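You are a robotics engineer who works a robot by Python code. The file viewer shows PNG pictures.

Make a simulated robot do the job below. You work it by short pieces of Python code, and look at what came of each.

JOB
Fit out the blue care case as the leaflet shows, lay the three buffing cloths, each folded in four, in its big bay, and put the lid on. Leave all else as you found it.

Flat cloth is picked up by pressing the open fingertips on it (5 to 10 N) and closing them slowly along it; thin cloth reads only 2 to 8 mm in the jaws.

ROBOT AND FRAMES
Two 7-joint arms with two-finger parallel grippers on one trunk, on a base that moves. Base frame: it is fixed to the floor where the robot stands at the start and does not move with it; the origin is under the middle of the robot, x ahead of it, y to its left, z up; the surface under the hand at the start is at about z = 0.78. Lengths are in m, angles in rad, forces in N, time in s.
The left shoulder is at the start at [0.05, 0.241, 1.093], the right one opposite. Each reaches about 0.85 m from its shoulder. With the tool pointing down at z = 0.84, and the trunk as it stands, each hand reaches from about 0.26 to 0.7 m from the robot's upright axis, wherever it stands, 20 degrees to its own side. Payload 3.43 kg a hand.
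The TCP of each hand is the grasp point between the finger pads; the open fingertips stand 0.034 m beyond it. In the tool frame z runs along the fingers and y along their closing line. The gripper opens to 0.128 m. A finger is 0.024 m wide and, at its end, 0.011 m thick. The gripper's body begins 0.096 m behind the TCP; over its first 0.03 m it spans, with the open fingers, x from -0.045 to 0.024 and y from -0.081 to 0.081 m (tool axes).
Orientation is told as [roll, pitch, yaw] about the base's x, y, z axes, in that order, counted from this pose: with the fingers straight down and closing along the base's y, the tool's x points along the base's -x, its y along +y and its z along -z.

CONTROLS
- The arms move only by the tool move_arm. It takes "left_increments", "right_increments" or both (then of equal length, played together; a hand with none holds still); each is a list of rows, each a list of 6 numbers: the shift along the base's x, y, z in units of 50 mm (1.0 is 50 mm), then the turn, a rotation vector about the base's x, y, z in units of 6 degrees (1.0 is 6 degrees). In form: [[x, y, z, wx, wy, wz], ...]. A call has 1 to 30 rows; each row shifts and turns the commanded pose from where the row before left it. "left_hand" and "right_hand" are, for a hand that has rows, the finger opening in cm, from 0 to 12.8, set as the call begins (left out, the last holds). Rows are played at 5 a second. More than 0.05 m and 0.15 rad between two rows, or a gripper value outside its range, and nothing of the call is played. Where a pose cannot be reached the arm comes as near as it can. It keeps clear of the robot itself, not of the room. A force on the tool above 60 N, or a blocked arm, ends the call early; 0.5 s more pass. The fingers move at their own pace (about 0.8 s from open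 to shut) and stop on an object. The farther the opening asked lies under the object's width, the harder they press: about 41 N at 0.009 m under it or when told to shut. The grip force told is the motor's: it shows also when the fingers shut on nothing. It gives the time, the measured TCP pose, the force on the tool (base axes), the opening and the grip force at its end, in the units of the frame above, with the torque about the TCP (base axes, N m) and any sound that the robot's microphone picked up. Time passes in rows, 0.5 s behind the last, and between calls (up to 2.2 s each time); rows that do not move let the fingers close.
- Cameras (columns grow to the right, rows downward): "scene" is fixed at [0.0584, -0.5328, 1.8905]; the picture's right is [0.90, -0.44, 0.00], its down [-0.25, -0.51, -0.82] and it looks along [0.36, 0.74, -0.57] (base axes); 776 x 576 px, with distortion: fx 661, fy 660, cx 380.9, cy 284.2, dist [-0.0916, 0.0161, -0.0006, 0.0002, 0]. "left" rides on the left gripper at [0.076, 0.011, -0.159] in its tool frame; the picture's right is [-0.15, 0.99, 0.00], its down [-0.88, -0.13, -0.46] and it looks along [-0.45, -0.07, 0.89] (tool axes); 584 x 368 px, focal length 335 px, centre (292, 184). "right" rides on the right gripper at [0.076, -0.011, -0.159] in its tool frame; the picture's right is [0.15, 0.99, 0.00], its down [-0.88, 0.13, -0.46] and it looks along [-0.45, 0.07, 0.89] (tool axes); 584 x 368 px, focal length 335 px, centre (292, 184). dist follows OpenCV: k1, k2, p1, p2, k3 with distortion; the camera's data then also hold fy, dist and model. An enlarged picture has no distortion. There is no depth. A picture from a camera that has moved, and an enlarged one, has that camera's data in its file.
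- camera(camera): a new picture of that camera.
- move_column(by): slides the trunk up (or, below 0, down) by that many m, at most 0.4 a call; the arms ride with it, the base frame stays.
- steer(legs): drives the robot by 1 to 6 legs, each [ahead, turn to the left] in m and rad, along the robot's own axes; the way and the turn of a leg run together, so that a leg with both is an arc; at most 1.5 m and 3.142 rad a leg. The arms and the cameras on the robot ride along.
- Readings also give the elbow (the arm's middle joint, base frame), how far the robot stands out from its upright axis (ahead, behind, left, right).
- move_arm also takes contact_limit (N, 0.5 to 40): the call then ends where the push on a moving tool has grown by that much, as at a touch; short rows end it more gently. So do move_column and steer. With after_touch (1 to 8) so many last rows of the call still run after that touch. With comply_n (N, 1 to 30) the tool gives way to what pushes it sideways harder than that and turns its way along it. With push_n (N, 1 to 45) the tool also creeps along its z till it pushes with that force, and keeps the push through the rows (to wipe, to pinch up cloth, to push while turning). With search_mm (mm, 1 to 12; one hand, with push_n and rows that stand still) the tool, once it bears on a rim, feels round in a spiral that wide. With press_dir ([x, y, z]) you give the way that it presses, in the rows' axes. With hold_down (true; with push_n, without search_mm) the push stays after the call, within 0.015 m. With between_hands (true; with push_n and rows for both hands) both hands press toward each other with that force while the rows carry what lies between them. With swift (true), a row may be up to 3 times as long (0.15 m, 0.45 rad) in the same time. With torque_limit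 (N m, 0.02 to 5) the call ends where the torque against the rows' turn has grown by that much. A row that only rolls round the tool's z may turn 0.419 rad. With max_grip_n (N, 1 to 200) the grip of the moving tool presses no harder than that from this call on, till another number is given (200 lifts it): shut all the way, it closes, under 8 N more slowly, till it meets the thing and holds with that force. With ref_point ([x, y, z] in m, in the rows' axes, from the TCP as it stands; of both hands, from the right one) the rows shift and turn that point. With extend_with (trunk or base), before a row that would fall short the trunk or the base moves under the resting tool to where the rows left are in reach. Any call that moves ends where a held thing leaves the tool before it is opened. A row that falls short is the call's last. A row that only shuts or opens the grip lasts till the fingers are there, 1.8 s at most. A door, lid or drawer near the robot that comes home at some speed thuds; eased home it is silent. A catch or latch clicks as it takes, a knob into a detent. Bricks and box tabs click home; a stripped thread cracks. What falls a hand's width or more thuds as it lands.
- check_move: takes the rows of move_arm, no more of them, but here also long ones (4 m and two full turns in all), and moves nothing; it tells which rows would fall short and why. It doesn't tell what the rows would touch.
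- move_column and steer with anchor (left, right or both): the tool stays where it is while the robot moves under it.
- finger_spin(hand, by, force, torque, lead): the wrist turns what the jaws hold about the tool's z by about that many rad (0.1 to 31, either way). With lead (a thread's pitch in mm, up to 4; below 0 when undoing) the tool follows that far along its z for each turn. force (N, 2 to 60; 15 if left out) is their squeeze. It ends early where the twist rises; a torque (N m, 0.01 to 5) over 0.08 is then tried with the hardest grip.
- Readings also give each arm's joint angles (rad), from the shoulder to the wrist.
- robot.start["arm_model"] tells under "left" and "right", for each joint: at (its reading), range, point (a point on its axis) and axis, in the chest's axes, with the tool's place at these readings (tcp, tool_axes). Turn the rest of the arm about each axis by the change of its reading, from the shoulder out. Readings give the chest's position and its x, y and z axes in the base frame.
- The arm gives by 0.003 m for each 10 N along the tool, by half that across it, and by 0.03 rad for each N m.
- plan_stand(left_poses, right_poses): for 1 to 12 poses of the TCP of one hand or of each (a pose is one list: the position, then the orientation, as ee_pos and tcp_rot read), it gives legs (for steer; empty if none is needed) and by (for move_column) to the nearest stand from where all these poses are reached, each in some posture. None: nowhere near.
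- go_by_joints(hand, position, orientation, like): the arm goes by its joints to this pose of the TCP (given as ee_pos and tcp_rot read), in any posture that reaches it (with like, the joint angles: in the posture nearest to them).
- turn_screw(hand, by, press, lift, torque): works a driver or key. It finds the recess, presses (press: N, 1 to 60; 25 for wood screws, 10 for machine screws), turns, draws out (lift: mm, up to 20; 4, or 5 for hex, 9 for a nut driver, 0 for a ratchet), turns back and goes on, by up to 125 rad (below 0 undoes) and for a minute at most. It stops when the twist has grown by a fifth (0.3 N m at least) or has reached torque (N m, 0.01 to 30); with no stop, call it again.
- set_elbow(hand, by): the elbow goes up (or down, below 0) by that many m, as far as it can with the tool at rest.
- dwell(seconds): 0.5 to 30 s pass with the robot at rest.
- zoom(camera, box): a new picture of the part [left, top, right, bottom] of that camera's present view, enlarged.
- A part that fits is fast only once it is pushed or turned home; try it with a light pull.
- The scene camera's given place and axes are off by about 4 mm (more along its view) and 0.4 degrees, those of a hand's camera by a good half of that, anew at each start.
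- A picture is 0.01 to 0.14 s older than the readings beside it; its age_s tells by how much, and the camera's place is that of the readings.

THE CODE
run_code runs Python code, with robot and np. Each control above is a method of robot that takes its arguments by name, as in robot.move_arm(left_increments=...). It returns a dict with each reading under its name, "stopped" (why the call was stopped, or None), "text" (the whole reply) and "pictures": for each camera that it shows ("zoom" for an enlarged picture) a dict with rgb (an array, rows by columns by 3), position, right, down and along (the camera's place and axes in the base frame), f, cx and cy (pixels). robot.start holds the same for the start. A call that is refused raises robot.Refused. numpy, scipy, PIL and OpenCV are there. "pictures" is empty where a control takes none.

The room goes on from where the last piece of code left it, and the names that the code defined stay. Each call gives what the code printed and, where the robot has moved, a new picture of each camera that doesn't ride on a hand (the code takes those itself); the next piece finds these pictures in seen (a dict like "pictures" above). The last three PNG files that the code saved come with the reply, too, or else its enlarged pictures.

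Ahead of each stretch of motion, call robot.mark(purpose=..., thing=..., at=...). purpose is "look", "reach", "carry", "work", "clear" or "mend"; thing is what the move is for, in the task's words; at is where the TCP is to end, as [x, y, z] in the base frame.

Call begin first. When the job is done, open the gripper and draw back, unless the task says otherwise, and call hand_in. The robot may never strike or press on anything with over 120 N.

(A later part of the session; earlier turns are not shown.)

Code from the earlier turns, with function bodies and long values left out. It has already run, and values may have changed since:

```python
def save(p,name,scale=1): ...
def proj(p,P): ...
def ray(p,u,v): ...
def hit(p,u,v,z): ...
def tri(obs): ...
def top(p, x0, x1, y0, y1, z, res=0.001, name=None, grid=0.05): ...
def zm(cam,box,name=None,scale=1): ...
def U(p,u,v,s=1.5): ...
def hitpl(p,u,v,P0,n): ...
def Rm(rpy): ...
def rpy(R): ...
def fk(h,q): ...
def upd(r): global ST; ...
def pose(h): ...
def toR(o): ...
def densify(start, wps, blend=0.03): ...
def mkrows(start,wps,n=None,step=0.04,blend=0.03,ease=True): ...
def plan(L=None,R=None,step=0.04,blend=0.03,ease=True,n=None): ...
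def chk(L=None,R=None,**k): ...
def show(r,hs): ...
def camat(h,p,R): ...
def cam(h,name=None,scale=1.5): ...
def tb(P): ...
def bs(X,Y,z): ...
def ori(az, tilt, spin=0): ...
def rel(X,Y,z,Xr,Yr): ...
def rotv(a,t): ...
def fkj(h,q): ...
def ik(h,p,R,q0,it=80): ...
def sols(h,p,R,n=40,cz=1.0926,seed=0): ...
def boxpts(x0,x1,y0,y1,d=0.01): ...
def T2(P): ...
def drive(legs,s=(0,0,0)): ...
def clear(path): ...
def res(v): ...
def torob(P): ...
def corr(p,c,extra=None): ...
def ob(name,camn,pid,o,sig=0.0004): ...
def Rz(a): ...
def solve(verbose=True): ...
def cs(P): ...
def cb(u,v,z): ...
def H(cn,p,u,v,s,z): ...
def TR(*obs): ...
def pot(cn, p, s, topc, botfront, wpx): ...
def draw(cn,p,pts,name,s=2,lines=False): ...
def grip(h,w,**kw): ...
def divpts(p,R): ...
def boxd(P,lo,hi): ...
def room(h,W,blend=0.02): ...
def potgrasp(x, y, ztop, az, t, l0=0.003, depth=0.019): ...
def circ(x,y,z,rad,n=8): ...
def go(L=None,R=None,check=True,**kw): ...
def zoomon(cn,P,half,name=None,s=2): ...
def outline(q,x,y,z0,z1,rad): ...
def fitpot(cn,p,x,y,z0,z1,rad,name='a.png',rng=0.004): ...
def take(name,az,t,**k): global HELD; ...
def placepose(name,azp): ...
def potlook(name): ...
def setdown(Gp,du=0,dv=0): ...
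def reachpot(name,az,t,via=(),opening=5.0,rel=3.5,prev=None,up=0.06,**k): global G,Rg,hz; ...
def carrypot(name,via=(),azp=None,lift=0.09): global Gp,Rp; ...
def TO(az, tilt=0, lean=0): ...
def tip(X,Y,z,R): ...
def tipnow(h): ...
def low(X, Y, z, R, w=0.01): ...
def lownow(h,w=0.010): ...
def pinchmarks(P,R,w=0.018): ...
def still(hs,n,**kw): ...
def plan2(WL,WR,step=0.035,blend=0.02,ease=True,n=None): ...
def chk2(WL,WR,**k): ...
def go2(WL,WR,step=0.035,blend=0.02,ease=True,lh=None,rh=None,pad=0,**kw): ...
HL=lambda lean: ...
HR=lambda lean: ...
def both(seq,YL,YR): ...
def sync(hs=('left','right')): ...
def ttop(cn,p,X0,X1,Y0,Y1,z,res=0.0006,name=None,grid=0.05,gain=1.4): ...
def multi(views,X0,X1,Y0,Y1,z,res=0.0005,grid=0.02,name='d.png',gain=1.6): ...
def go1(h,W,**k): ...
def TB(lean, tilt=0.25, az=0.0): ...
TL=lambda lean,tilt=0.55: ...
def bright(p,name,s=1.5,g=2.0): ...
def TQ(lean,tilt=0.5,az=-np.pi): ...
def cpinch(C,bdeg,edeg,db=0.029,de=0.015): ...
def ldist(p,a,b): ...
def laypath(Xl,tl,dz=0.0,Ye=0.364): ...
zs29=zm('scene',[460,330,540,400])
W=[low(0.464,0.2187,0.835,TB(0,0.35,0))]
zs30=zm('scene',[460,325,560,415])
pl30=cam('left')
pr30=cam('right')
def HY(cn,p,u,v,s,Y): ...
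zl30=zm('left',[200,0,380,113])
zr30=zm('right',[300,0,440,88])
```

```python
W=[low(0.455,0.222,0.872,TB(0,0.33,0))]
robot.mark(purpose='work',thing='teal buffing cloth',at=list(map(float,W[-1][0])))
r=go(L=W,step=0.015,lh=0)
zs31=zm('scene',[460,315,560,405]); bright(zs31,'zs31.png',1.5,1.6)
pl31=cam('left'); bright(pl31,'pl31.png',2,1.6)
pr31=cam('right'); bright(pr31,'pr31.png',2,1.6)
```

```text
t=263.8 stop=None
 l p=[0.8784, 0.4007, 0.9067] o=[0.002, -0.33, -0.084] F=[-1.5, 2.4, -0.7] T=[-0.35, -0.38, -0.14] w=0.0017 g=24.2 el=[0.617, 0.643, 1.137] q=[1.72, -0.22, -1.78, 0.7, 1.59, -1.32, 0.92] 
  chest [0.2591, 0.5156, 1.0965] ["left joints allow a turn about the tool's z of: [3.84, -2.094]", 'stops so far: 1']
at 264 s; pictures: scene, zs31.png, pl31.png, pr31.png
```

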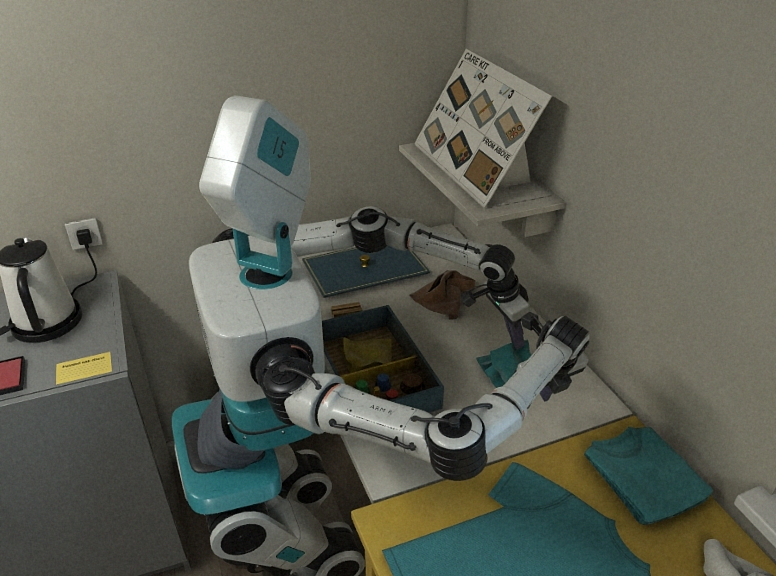

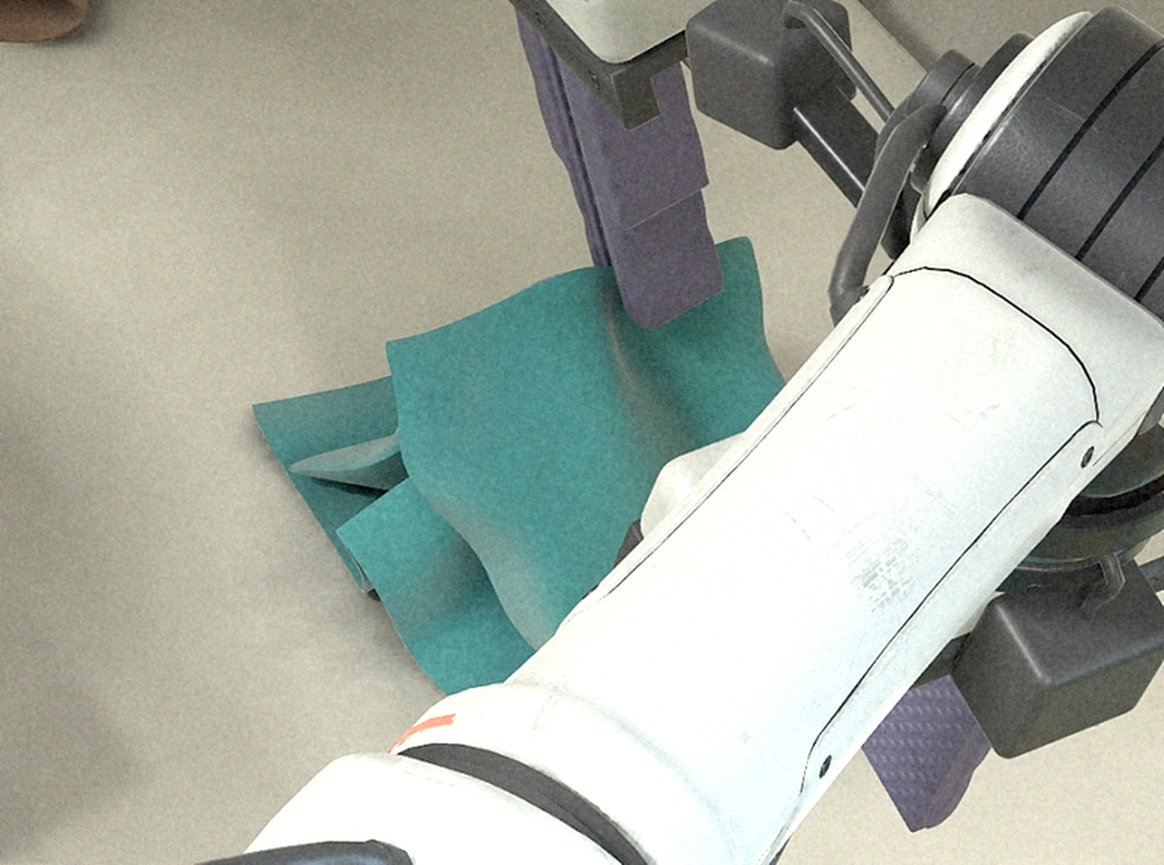

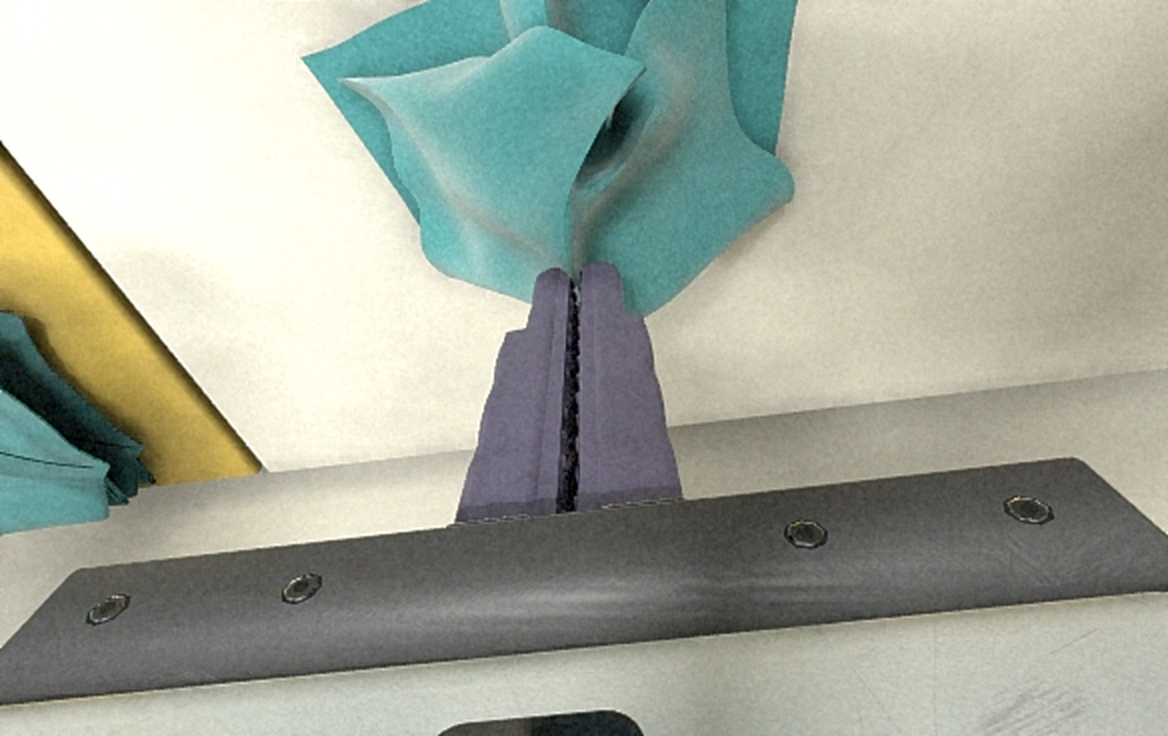

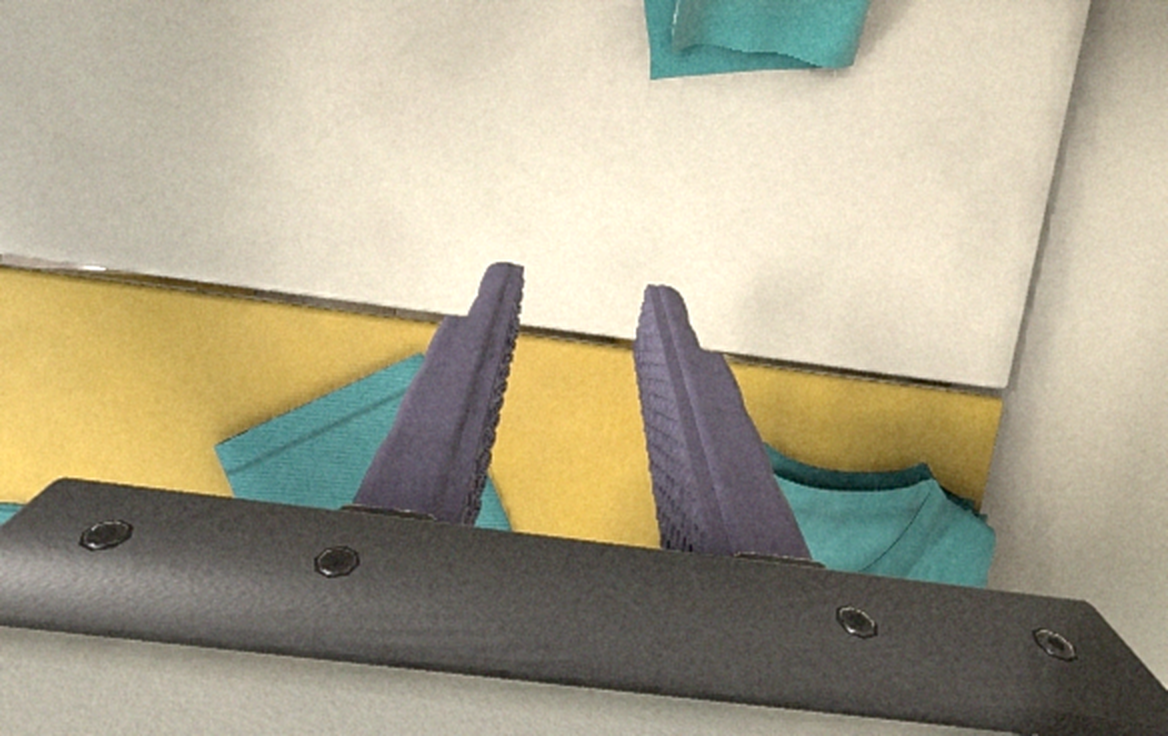

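```python
L0=lownow('left'); print(L0)
for Y in (0.215,0.225,0.235):
    a=HY('scene',zs31,337,530,1.5,Y); b=HY('scene',zs31,408,478,1.5,Y); c=HY('scene',zs31,745,238,1.5,0.222)
    print(Y,np.round(a,4),np.round(b,4),np.round(c,4),np.linalg.norm(a-L0),np.linalg.norm(a-c), a+(b-a)*(L0[0]-a[0])/(b[0]-a[0]))
print(tb(TR(('scene',zs31,387,343,1.5),('left',pl31,645,66,2))[0]))
print('left ridge', [np.round(tb(H('left',pl31,525,5,2,z)),4) for z in (0.80,0.82)])
```

```text
[0.4549 0.222  0.8713]
0.215 [0.3725 0.215  0.8277] [0.3915 0.215  0.8388] [0.4872 0.222  0.8816] 0.09345767295804383 0.12688619784506872 [0.4549 0.215  0.8756]
0.225 [0.3791 0.225  0.817 ] [0.3983 0.225  0.8282] [0.4872 0.222  0.8816] 0.09326848313583466 0.12593942209506995 [0.4549 0.225  0.861 ]
0.235 [0.3857 0.235  0.8064] [0.405  0.235  0.8176] [0.4872 0.222  0.8816] 0.09580611358923283 0.1270295123764127 [0.4549 0.235  0.8465]
[0.4032 0.2481 0.8531]
left ridge [array([0.4008, 0.2153, 0.8   ]), array([0.3946, 0.2168, 0.82  ])]
at 264 s; pictures: none, as the robot has not moved
```

```python
W=[tip(0.455,0.225,0.92,TB(0,0.3,0)),tip(0.41,0.26,0.965,TB(0,0.2,0))]
robot.mark(purpose='carry',thing='teal buffing cloth',at=list(map(float,W[-1][0])))
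r=go(L=W,step=0.02,lh=0)
zs32=zm('scene',[445,285,555,385]); bright(zs32,'zs32.png',1.5,1.6)
pl32=cam('left'); bright(pl32,'pl32.png',2,1.6)
```

```text
t=265.7 stop=None
 l p=[0.8313, 0.4427, 0.998] o=[0.005, -0.204, -0.086] F=[-0.6, 0.6, -0.9] T=[0.1, -0.15, -0.03] w=0.0017 g=24.3 el=[0.618, 0.694, 1.193] q=[1.9, -0.05, -1.68, 0.92, 1.74, -1.56, 0.95] 
  chest [0.2591, 0.5156, 1.0965] ["left joints allow a turn about the tool's z of: [3.84, -2.094]", 'stops so far: 1']
at 266 s; pictures: scene, zs32.png, pl32.png
```

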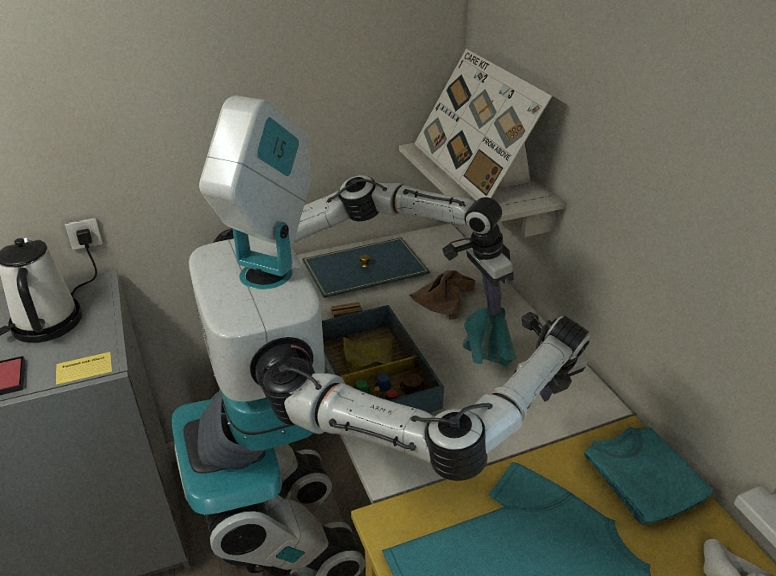

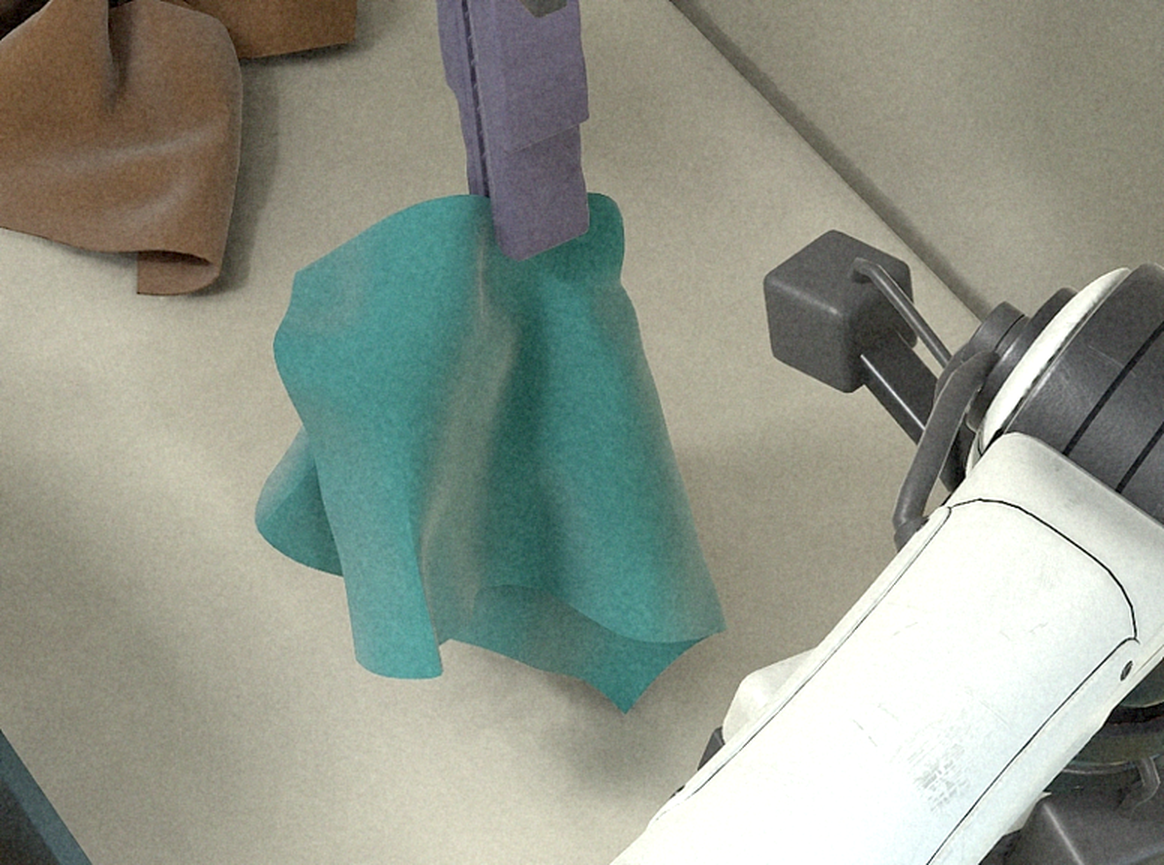

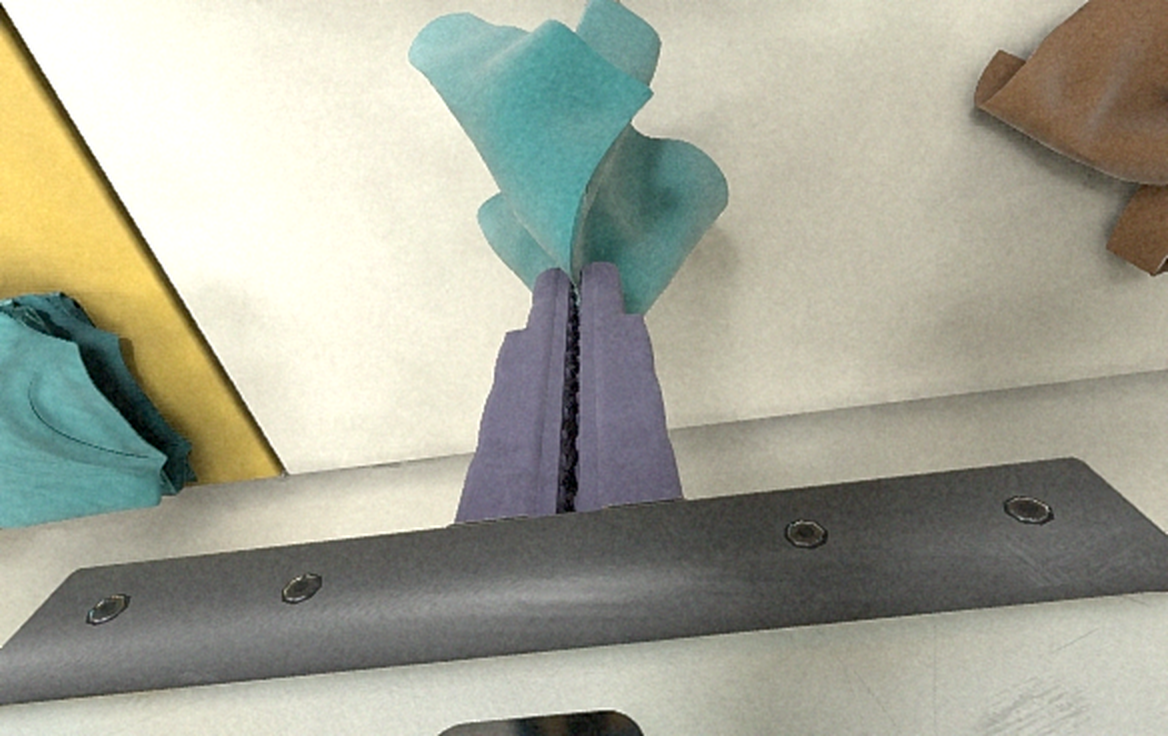

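```python
pr32=cam('right'); bright(pr32,'pr32.png',2,1.5)
print(tipnow('left'))
for n,(u,v) in dict(low=(627,712),creaseR=(722,630),t2=(440,675),lobe=(255,520)).items():
    print(n,[np.round(tb(H('scene',zs32,u,v,1.5,z)),3).tolist() for z in (0.79,0.81,0.83,0.85,0.87)])
print(tb(TR(('scene',zs32,722,630,1.5),('left',pl32,480,215,2))[0]),TR(('scene',zs32,722,630,1.5),('left',pl32,480,215,2))[1])
print(tb(TR(('scene',zs32,258,520,1.5),('left',pl32,615,5,2))[0]),TR(('scene',zs32,258,520,1.5),('left',pl32,615,5,2))[1])
print(tb(TR(('scene',zs32,385,675,1.5),('left',pl32,425,30,2))[0]),TR(('scene',zs32,385,675,1.5),('left',pl32,425,30,2))[1])
zl32=zm('left',[180,0,400,160]); bright(zl32,'zl32.png',2,1.4)
```

```text
[0.4096 0.2599 0.9647]
low [[0.449, 0.24, 0.79], [0.435, 0.222, 0.81], [0.422, 0.203, 0.83], [0.409, 0.185, 0.85], [0.396, 0.166, 0.87]]
creaseR [[0.493, 0.261, 0.79], [0.479, 0.242, 0.81], [0.465, 0.223, 0.83], [0.45, 0.204, 0.85], [0.436, 0.186, 0.87]]
t2 [[0.406, 0.274, 0.79], [0.394, 0.255, 0.81], [0.381, 0.236, 0.83], [0.369, 0.217, 0.85], [0.356, 0.198, 0.87]]
lobe [[0.389, 0.356, 0.79], [0.376, 0.335, 0.81], [0.364, 0.315, 0.83], [0.352, 0.294, 0.85], [0.34, 0.274, 0.87]]
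[0.4429 0.2083 0.8434] [array([-22.6,  10.7]), array([-0.2, 10.8])]
[0.3482 0.2844 0.859 ] [array([ 1.9, -0.2]), array([ 0.3, -1.2])]
[0.3472 0.2117 0.8613] [array([-1.8,  0.4]), array([-0.1,  1.1])]
at 267 s; pictures: pr32.png, zl32.png
```

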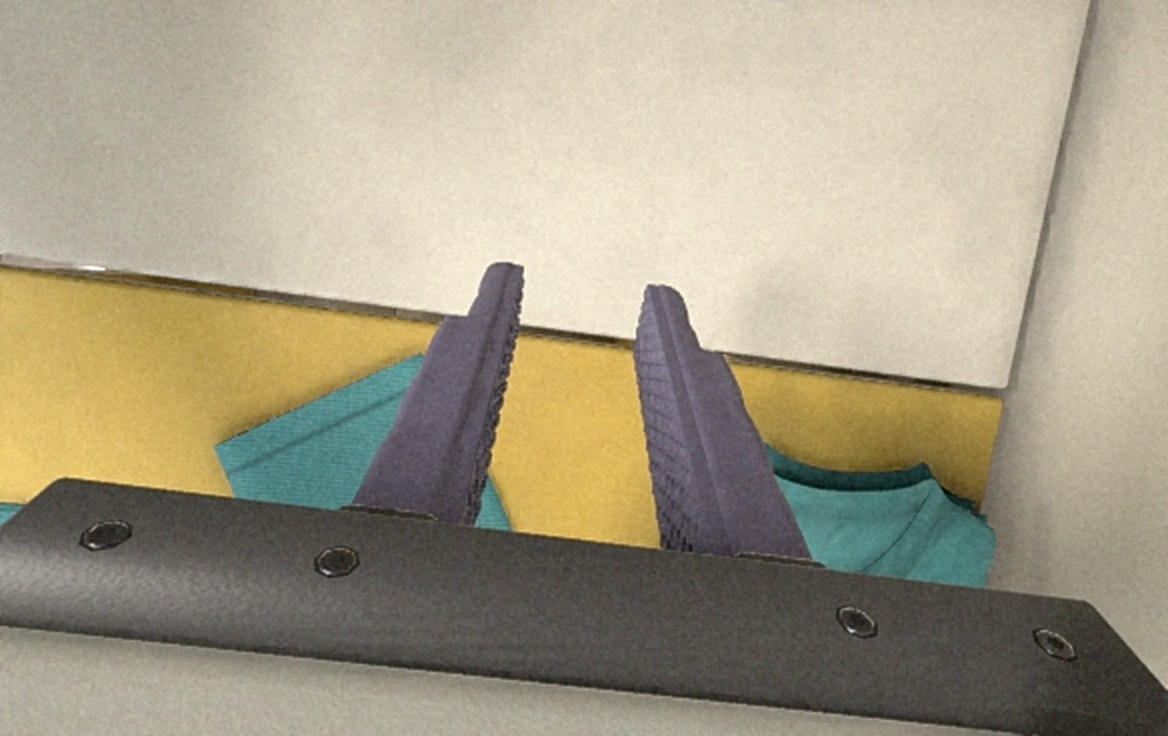

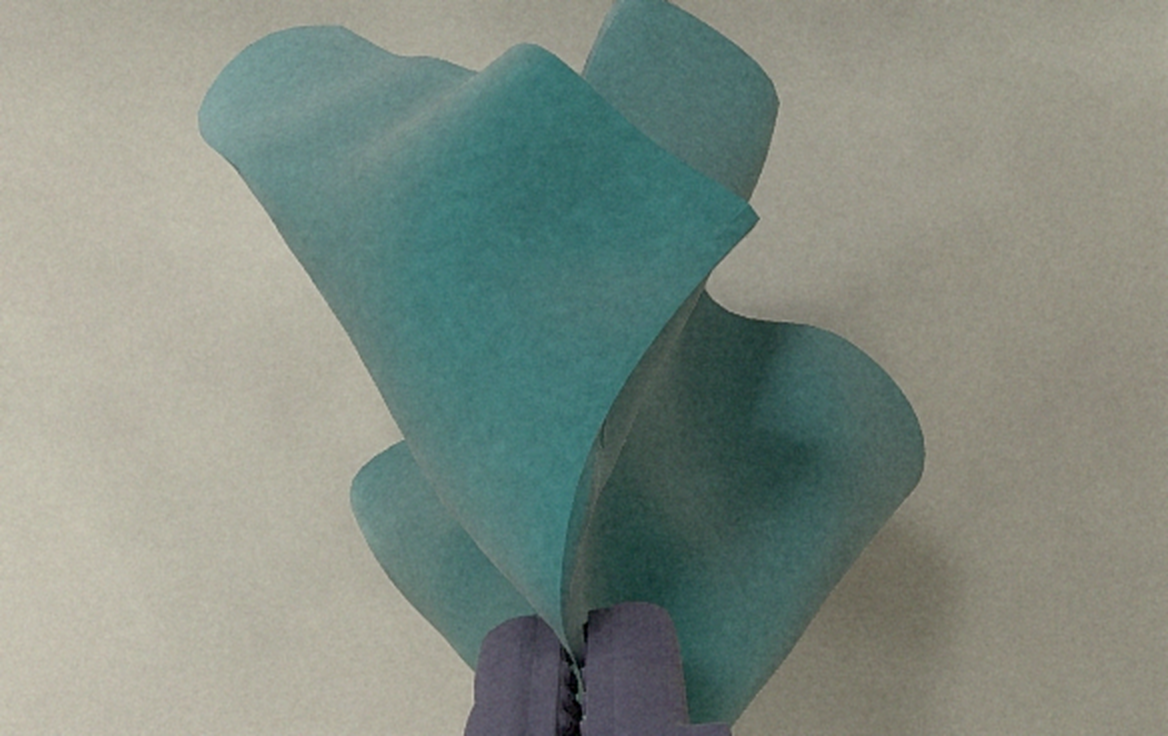

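```python
W=[tip(0.395,0.20,0.978,TO(-0.8,0.05,0.15)),tip(0.385,0.175,0.968,TO(-1.5,0.05,0.2)),tip(0.383,0.235,0.905,TO(-1.57,0.1,0.22)),tip(0.38,0.315,0.845,TO(-1.57,0.15,0.25)),tip(0.378,0.36,0.805,TO(-1.57,0.15,0.28))]
print(chk(L=W),room('left',W))
robot.mark(purpose='mend',thing='teal buffing cloth',at=list(map(float,W[-1][0])))
r=go(L=W,step=0.022,lh=0)
zs33=zm('scene',[440,310,560,410]); bright(zs33,'zs33.png',1.5,1.6)
pl33=cam('left'); bright(pl33,'pl33.png',2,1.6)
pr33=cam('right'); bright(pr33,'pr33.png',2,1.6)
```

```text
every row is in reach {'shelf': 0.024}
t=275.1 stop=None
 l p=[0.8064, 0.5507, 0.8365] o=[0.284, -0.145, -1.695] F=[-1.7, 2.9, 0.3] T=[-0.51, -0.39, 0.09] w=0.0017 g=24.4 el=[0.619, 0.859, 1.118] q=[1.66, 0.49, -1.81, 1.63, 1.44, -1.12, -0.41] 
  chest [0.2591, 0.5156, 1.097] ["left joints allow a turn about the tool's z of: [2.618, -3.491]", 'stops so far: 1']
at 275 s; pictures: scene, zs33.png, pl33.png, pr33.png
```

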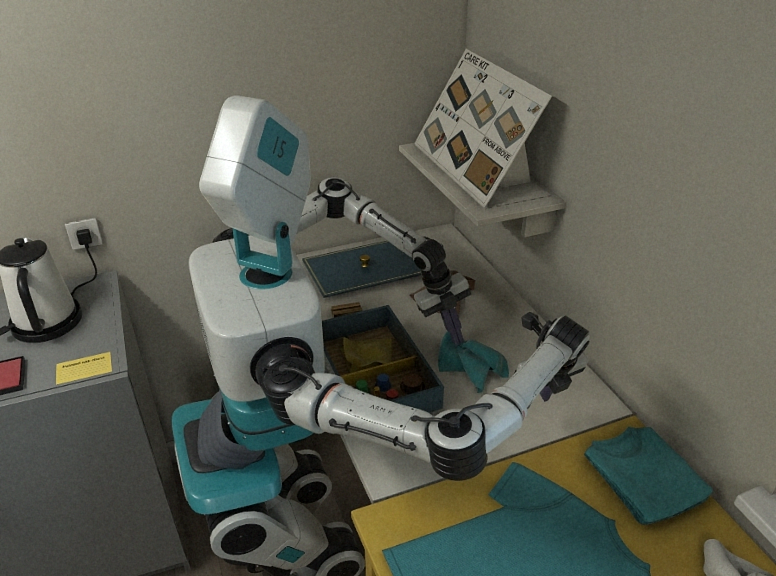

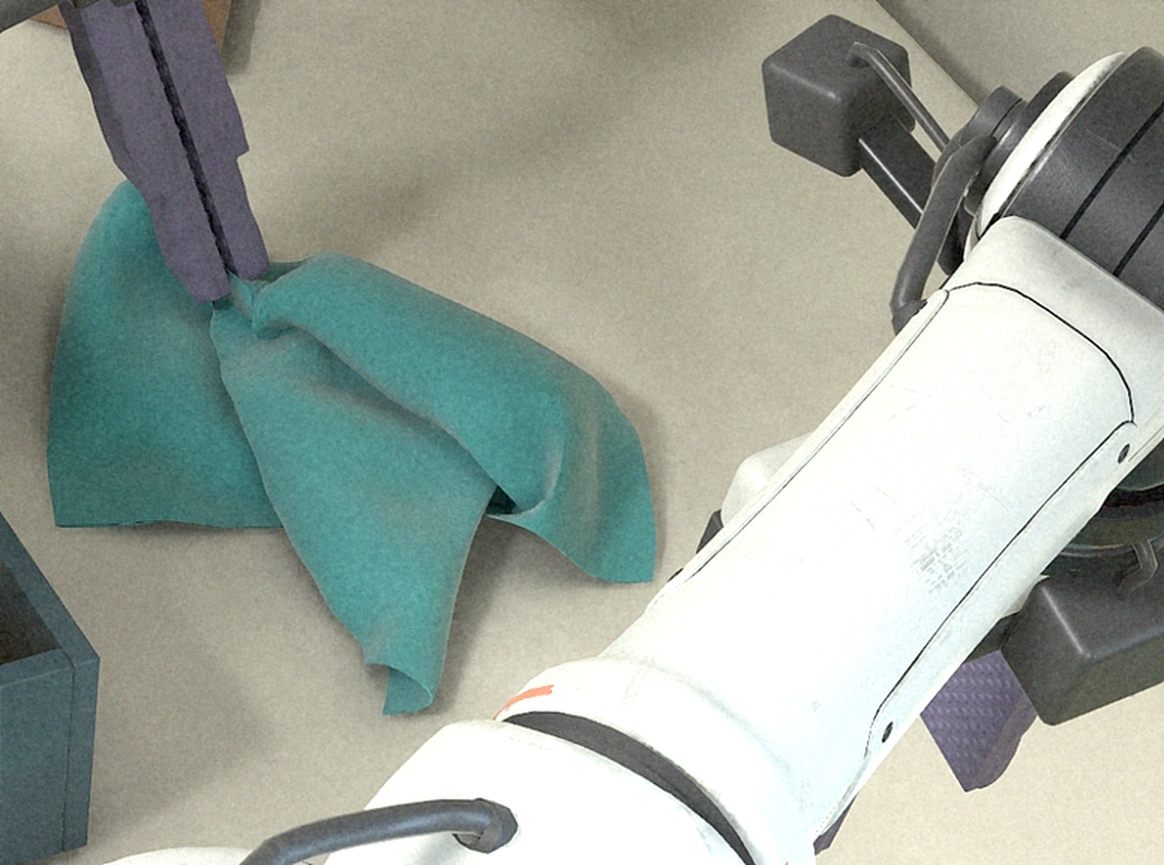

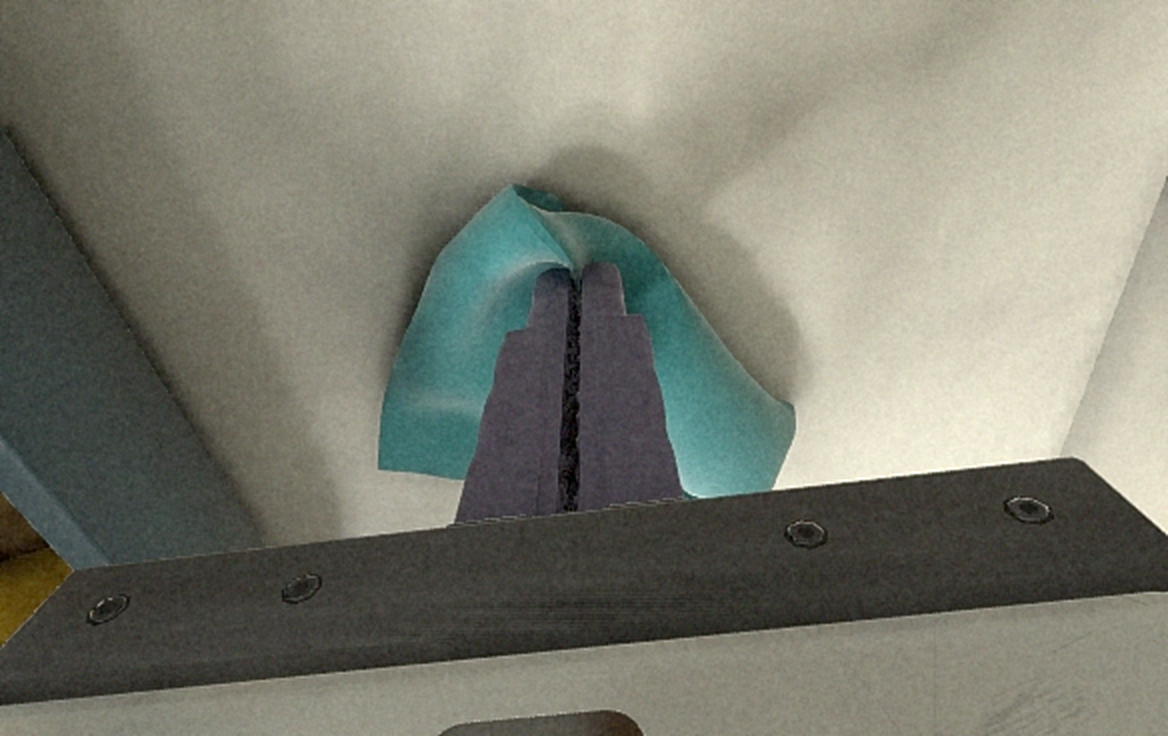

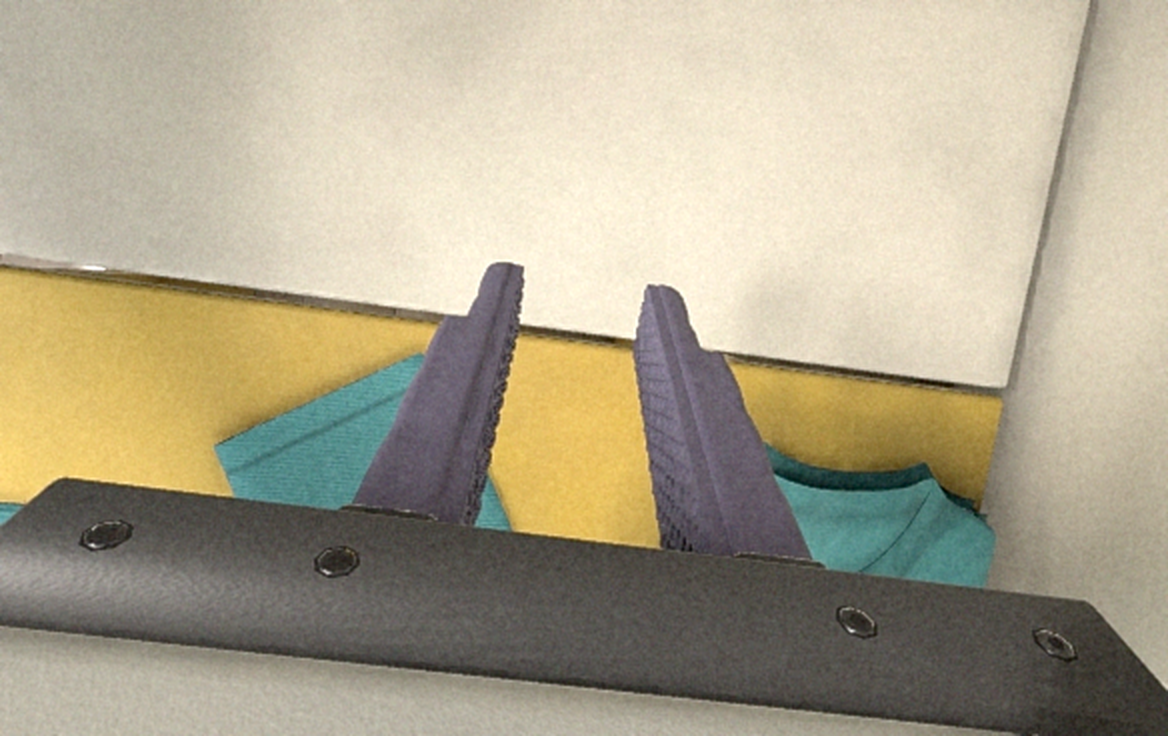

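```python
zs34=zm('scene',[478,350,518,385]); bright(zs34,'zs34.png',1.5,1.6)
P={}
for n,(u,v) in dict(C=(652,581),a1=(605,581),a2=(560,553),a3=(520,526),b1=(655,520),b2=(640,440),b3=(600,380),curl=(385,714),D=(55,525)).items():
    P[n]=tb(H('scene',zs33,u,v,1.5,0.781)); d=P[n]-P['C']; print(n,np.round(P[n],4),np.round(np.degrees(np.arctan2(d[1],d[0])),1),np.round(np.linalg.norm(d),3))
```

```text
C [0.4431 0.2143 0.781 ] 0.0 0.0
a1 [0.4306 0.2193 0.781 ] 158.3 0.013
a2 [0.4246 0.2343 0.781 ] 132.9 0.027
a3 [0.4195 0.2485 0.781 ] 124.5 0.042
b1 [0.4571 0.2363 0.781 ] 57.5 0.026
b2 [0.4709 0.2682 0.781 ] 62.7 0.061
b3 [0.4736 0.296  0.781 ] 69.6 0.087
curl [0.3465 0.1949 0.781 ] -168.7 0.099
D [0.2948 0.2986 0.781 ] 150.4 0.171
at 275 s; pictures: zs34.png
```

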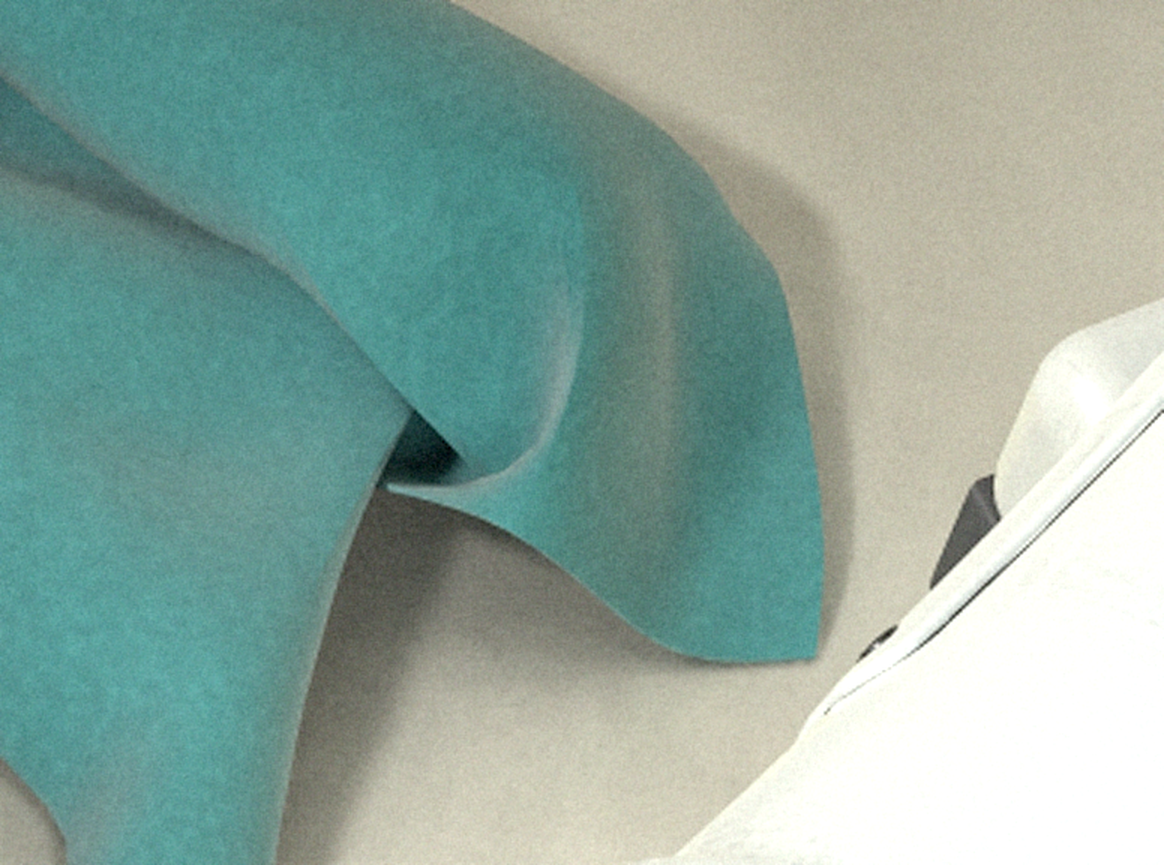

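```python
c=cpinch(P['C'],58,150,0.026,0.014); print(c)
RR=TO(-0.56,0.0,0.1)
WL=[tip(0.365,0.366,0.85,TO(-1.57,0.15,0.25)),tip(0.30,0.40,0.90,TO(-1.45,0.3,0.1))]
WR=[tip(0.41,0.13,0.885,TO(-1.0,-0.1,0.12)),tip(c[0]-0.004,c[1],0.835,RR)]
print(chk(L=WL,R=WR),chk(L=WL,R=WR+[tip(c[0],c[1],0.78,RR)]),room('left',WL))
robot.mark(purpose='clear',thing='teal buffing cloth',at=list(map(float,WL[-1][0])))
grip('left',3.0)
robot.mark(purpose='mend',thing='teal buffing cloth',at=list(map(float,WR[-1][0])))
r=go(L=WL,R=WR,rh=3.0)
pl35=cam('left'); bright(pl35,'pl35.png',2,1.6)
pr35=cam('right'); bright(pr35,'pr35.png',2,1.6)
```

```text
[0.4447 0.2433]
every row is in reach every row is in reach {}
t=275.9 stop=None
 l p=[0.8062, 0.5508, 0.8362] o=[0.284, -0.145, -1.693] F=[-1.6, 3.1, 0.1] T=[-0.55, -0.4, 0.06] w=0.0297 g=0.0 el=[0.619, 0.859, 1.118] q=[1.66, 0.49, -1.81, 1.63, 1.44, -1.12, -0.4] 
  chest [0.2591, 0.5156, 1.097] ["left joints allow a turn about the tool's z of: [2.618, -3.491]", 'stops so far: 1']
t=278.4 stop=None
 l p=[0.7377, 0.6019, 0.932] o=[0.113, -0.311, -1.566] F=[1.8, 1.3, -1.6] T=[-0.13, 0.29, -0.1] w=0.0297 g=0.0 el=[0.571, 0.939, 1.145] q=[1.79, 0.79, -1.66, 1.87, 1.76, -1.26, -0.4]
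 r p=[0.8638, 0.4234, 0.869] o=[0.051, -0.086, -0.653] F=[-0.4, 0.3, 0.1] T=[-0.05, -0.09, 0.01] w=0.0302 g=0.1 el=[0.598, 0.249, 1.121] q=[1.66, 0.05, -1.75, 0.85, -1.46, 1.43, -1.79] 
  chest [0.2591, 0.5156, 1.0961] ["left joints allow a turn about the tool's z of: [2.618, -3.491]", "right joints allow a turn about the tool's z of: [4.887, -1.222]", 'stops so far: 1']
at 278 s; pictures: scene, pl35.png, pr35.png
```

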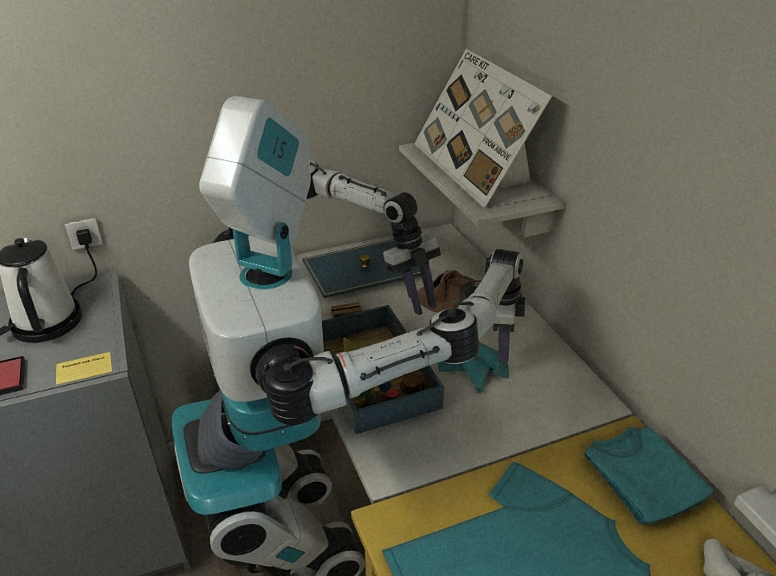

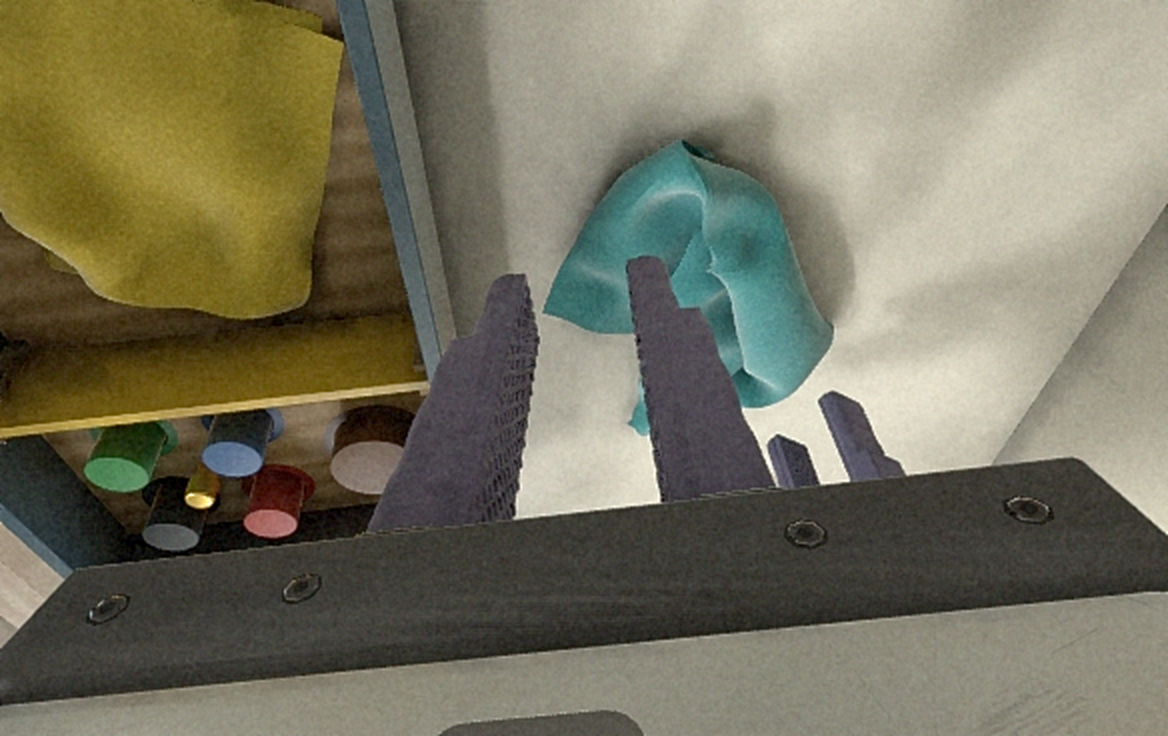

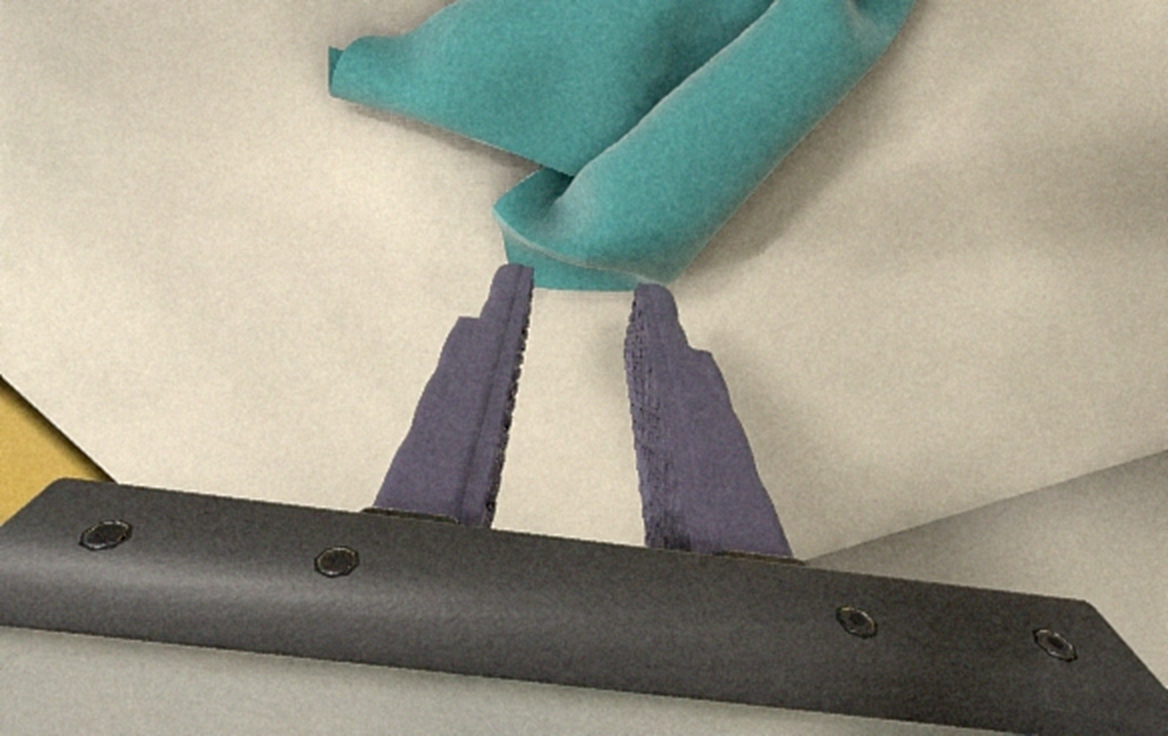

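```python
zr35=zm('right',[220,60,380,161]); bright(zr35,'zr35.png',2,1.5)
zs35=zm('scene',[474,345,520,388]); bright(zs35,'zs35.png',1.5,1.6)
zl35=zm('left',[260,60,440,230]); bright(zl35,'zl35.png',2.2,1.6)
```

```text
at 278 s; pictures: zr35.png, zs35.png, zl35.png
```

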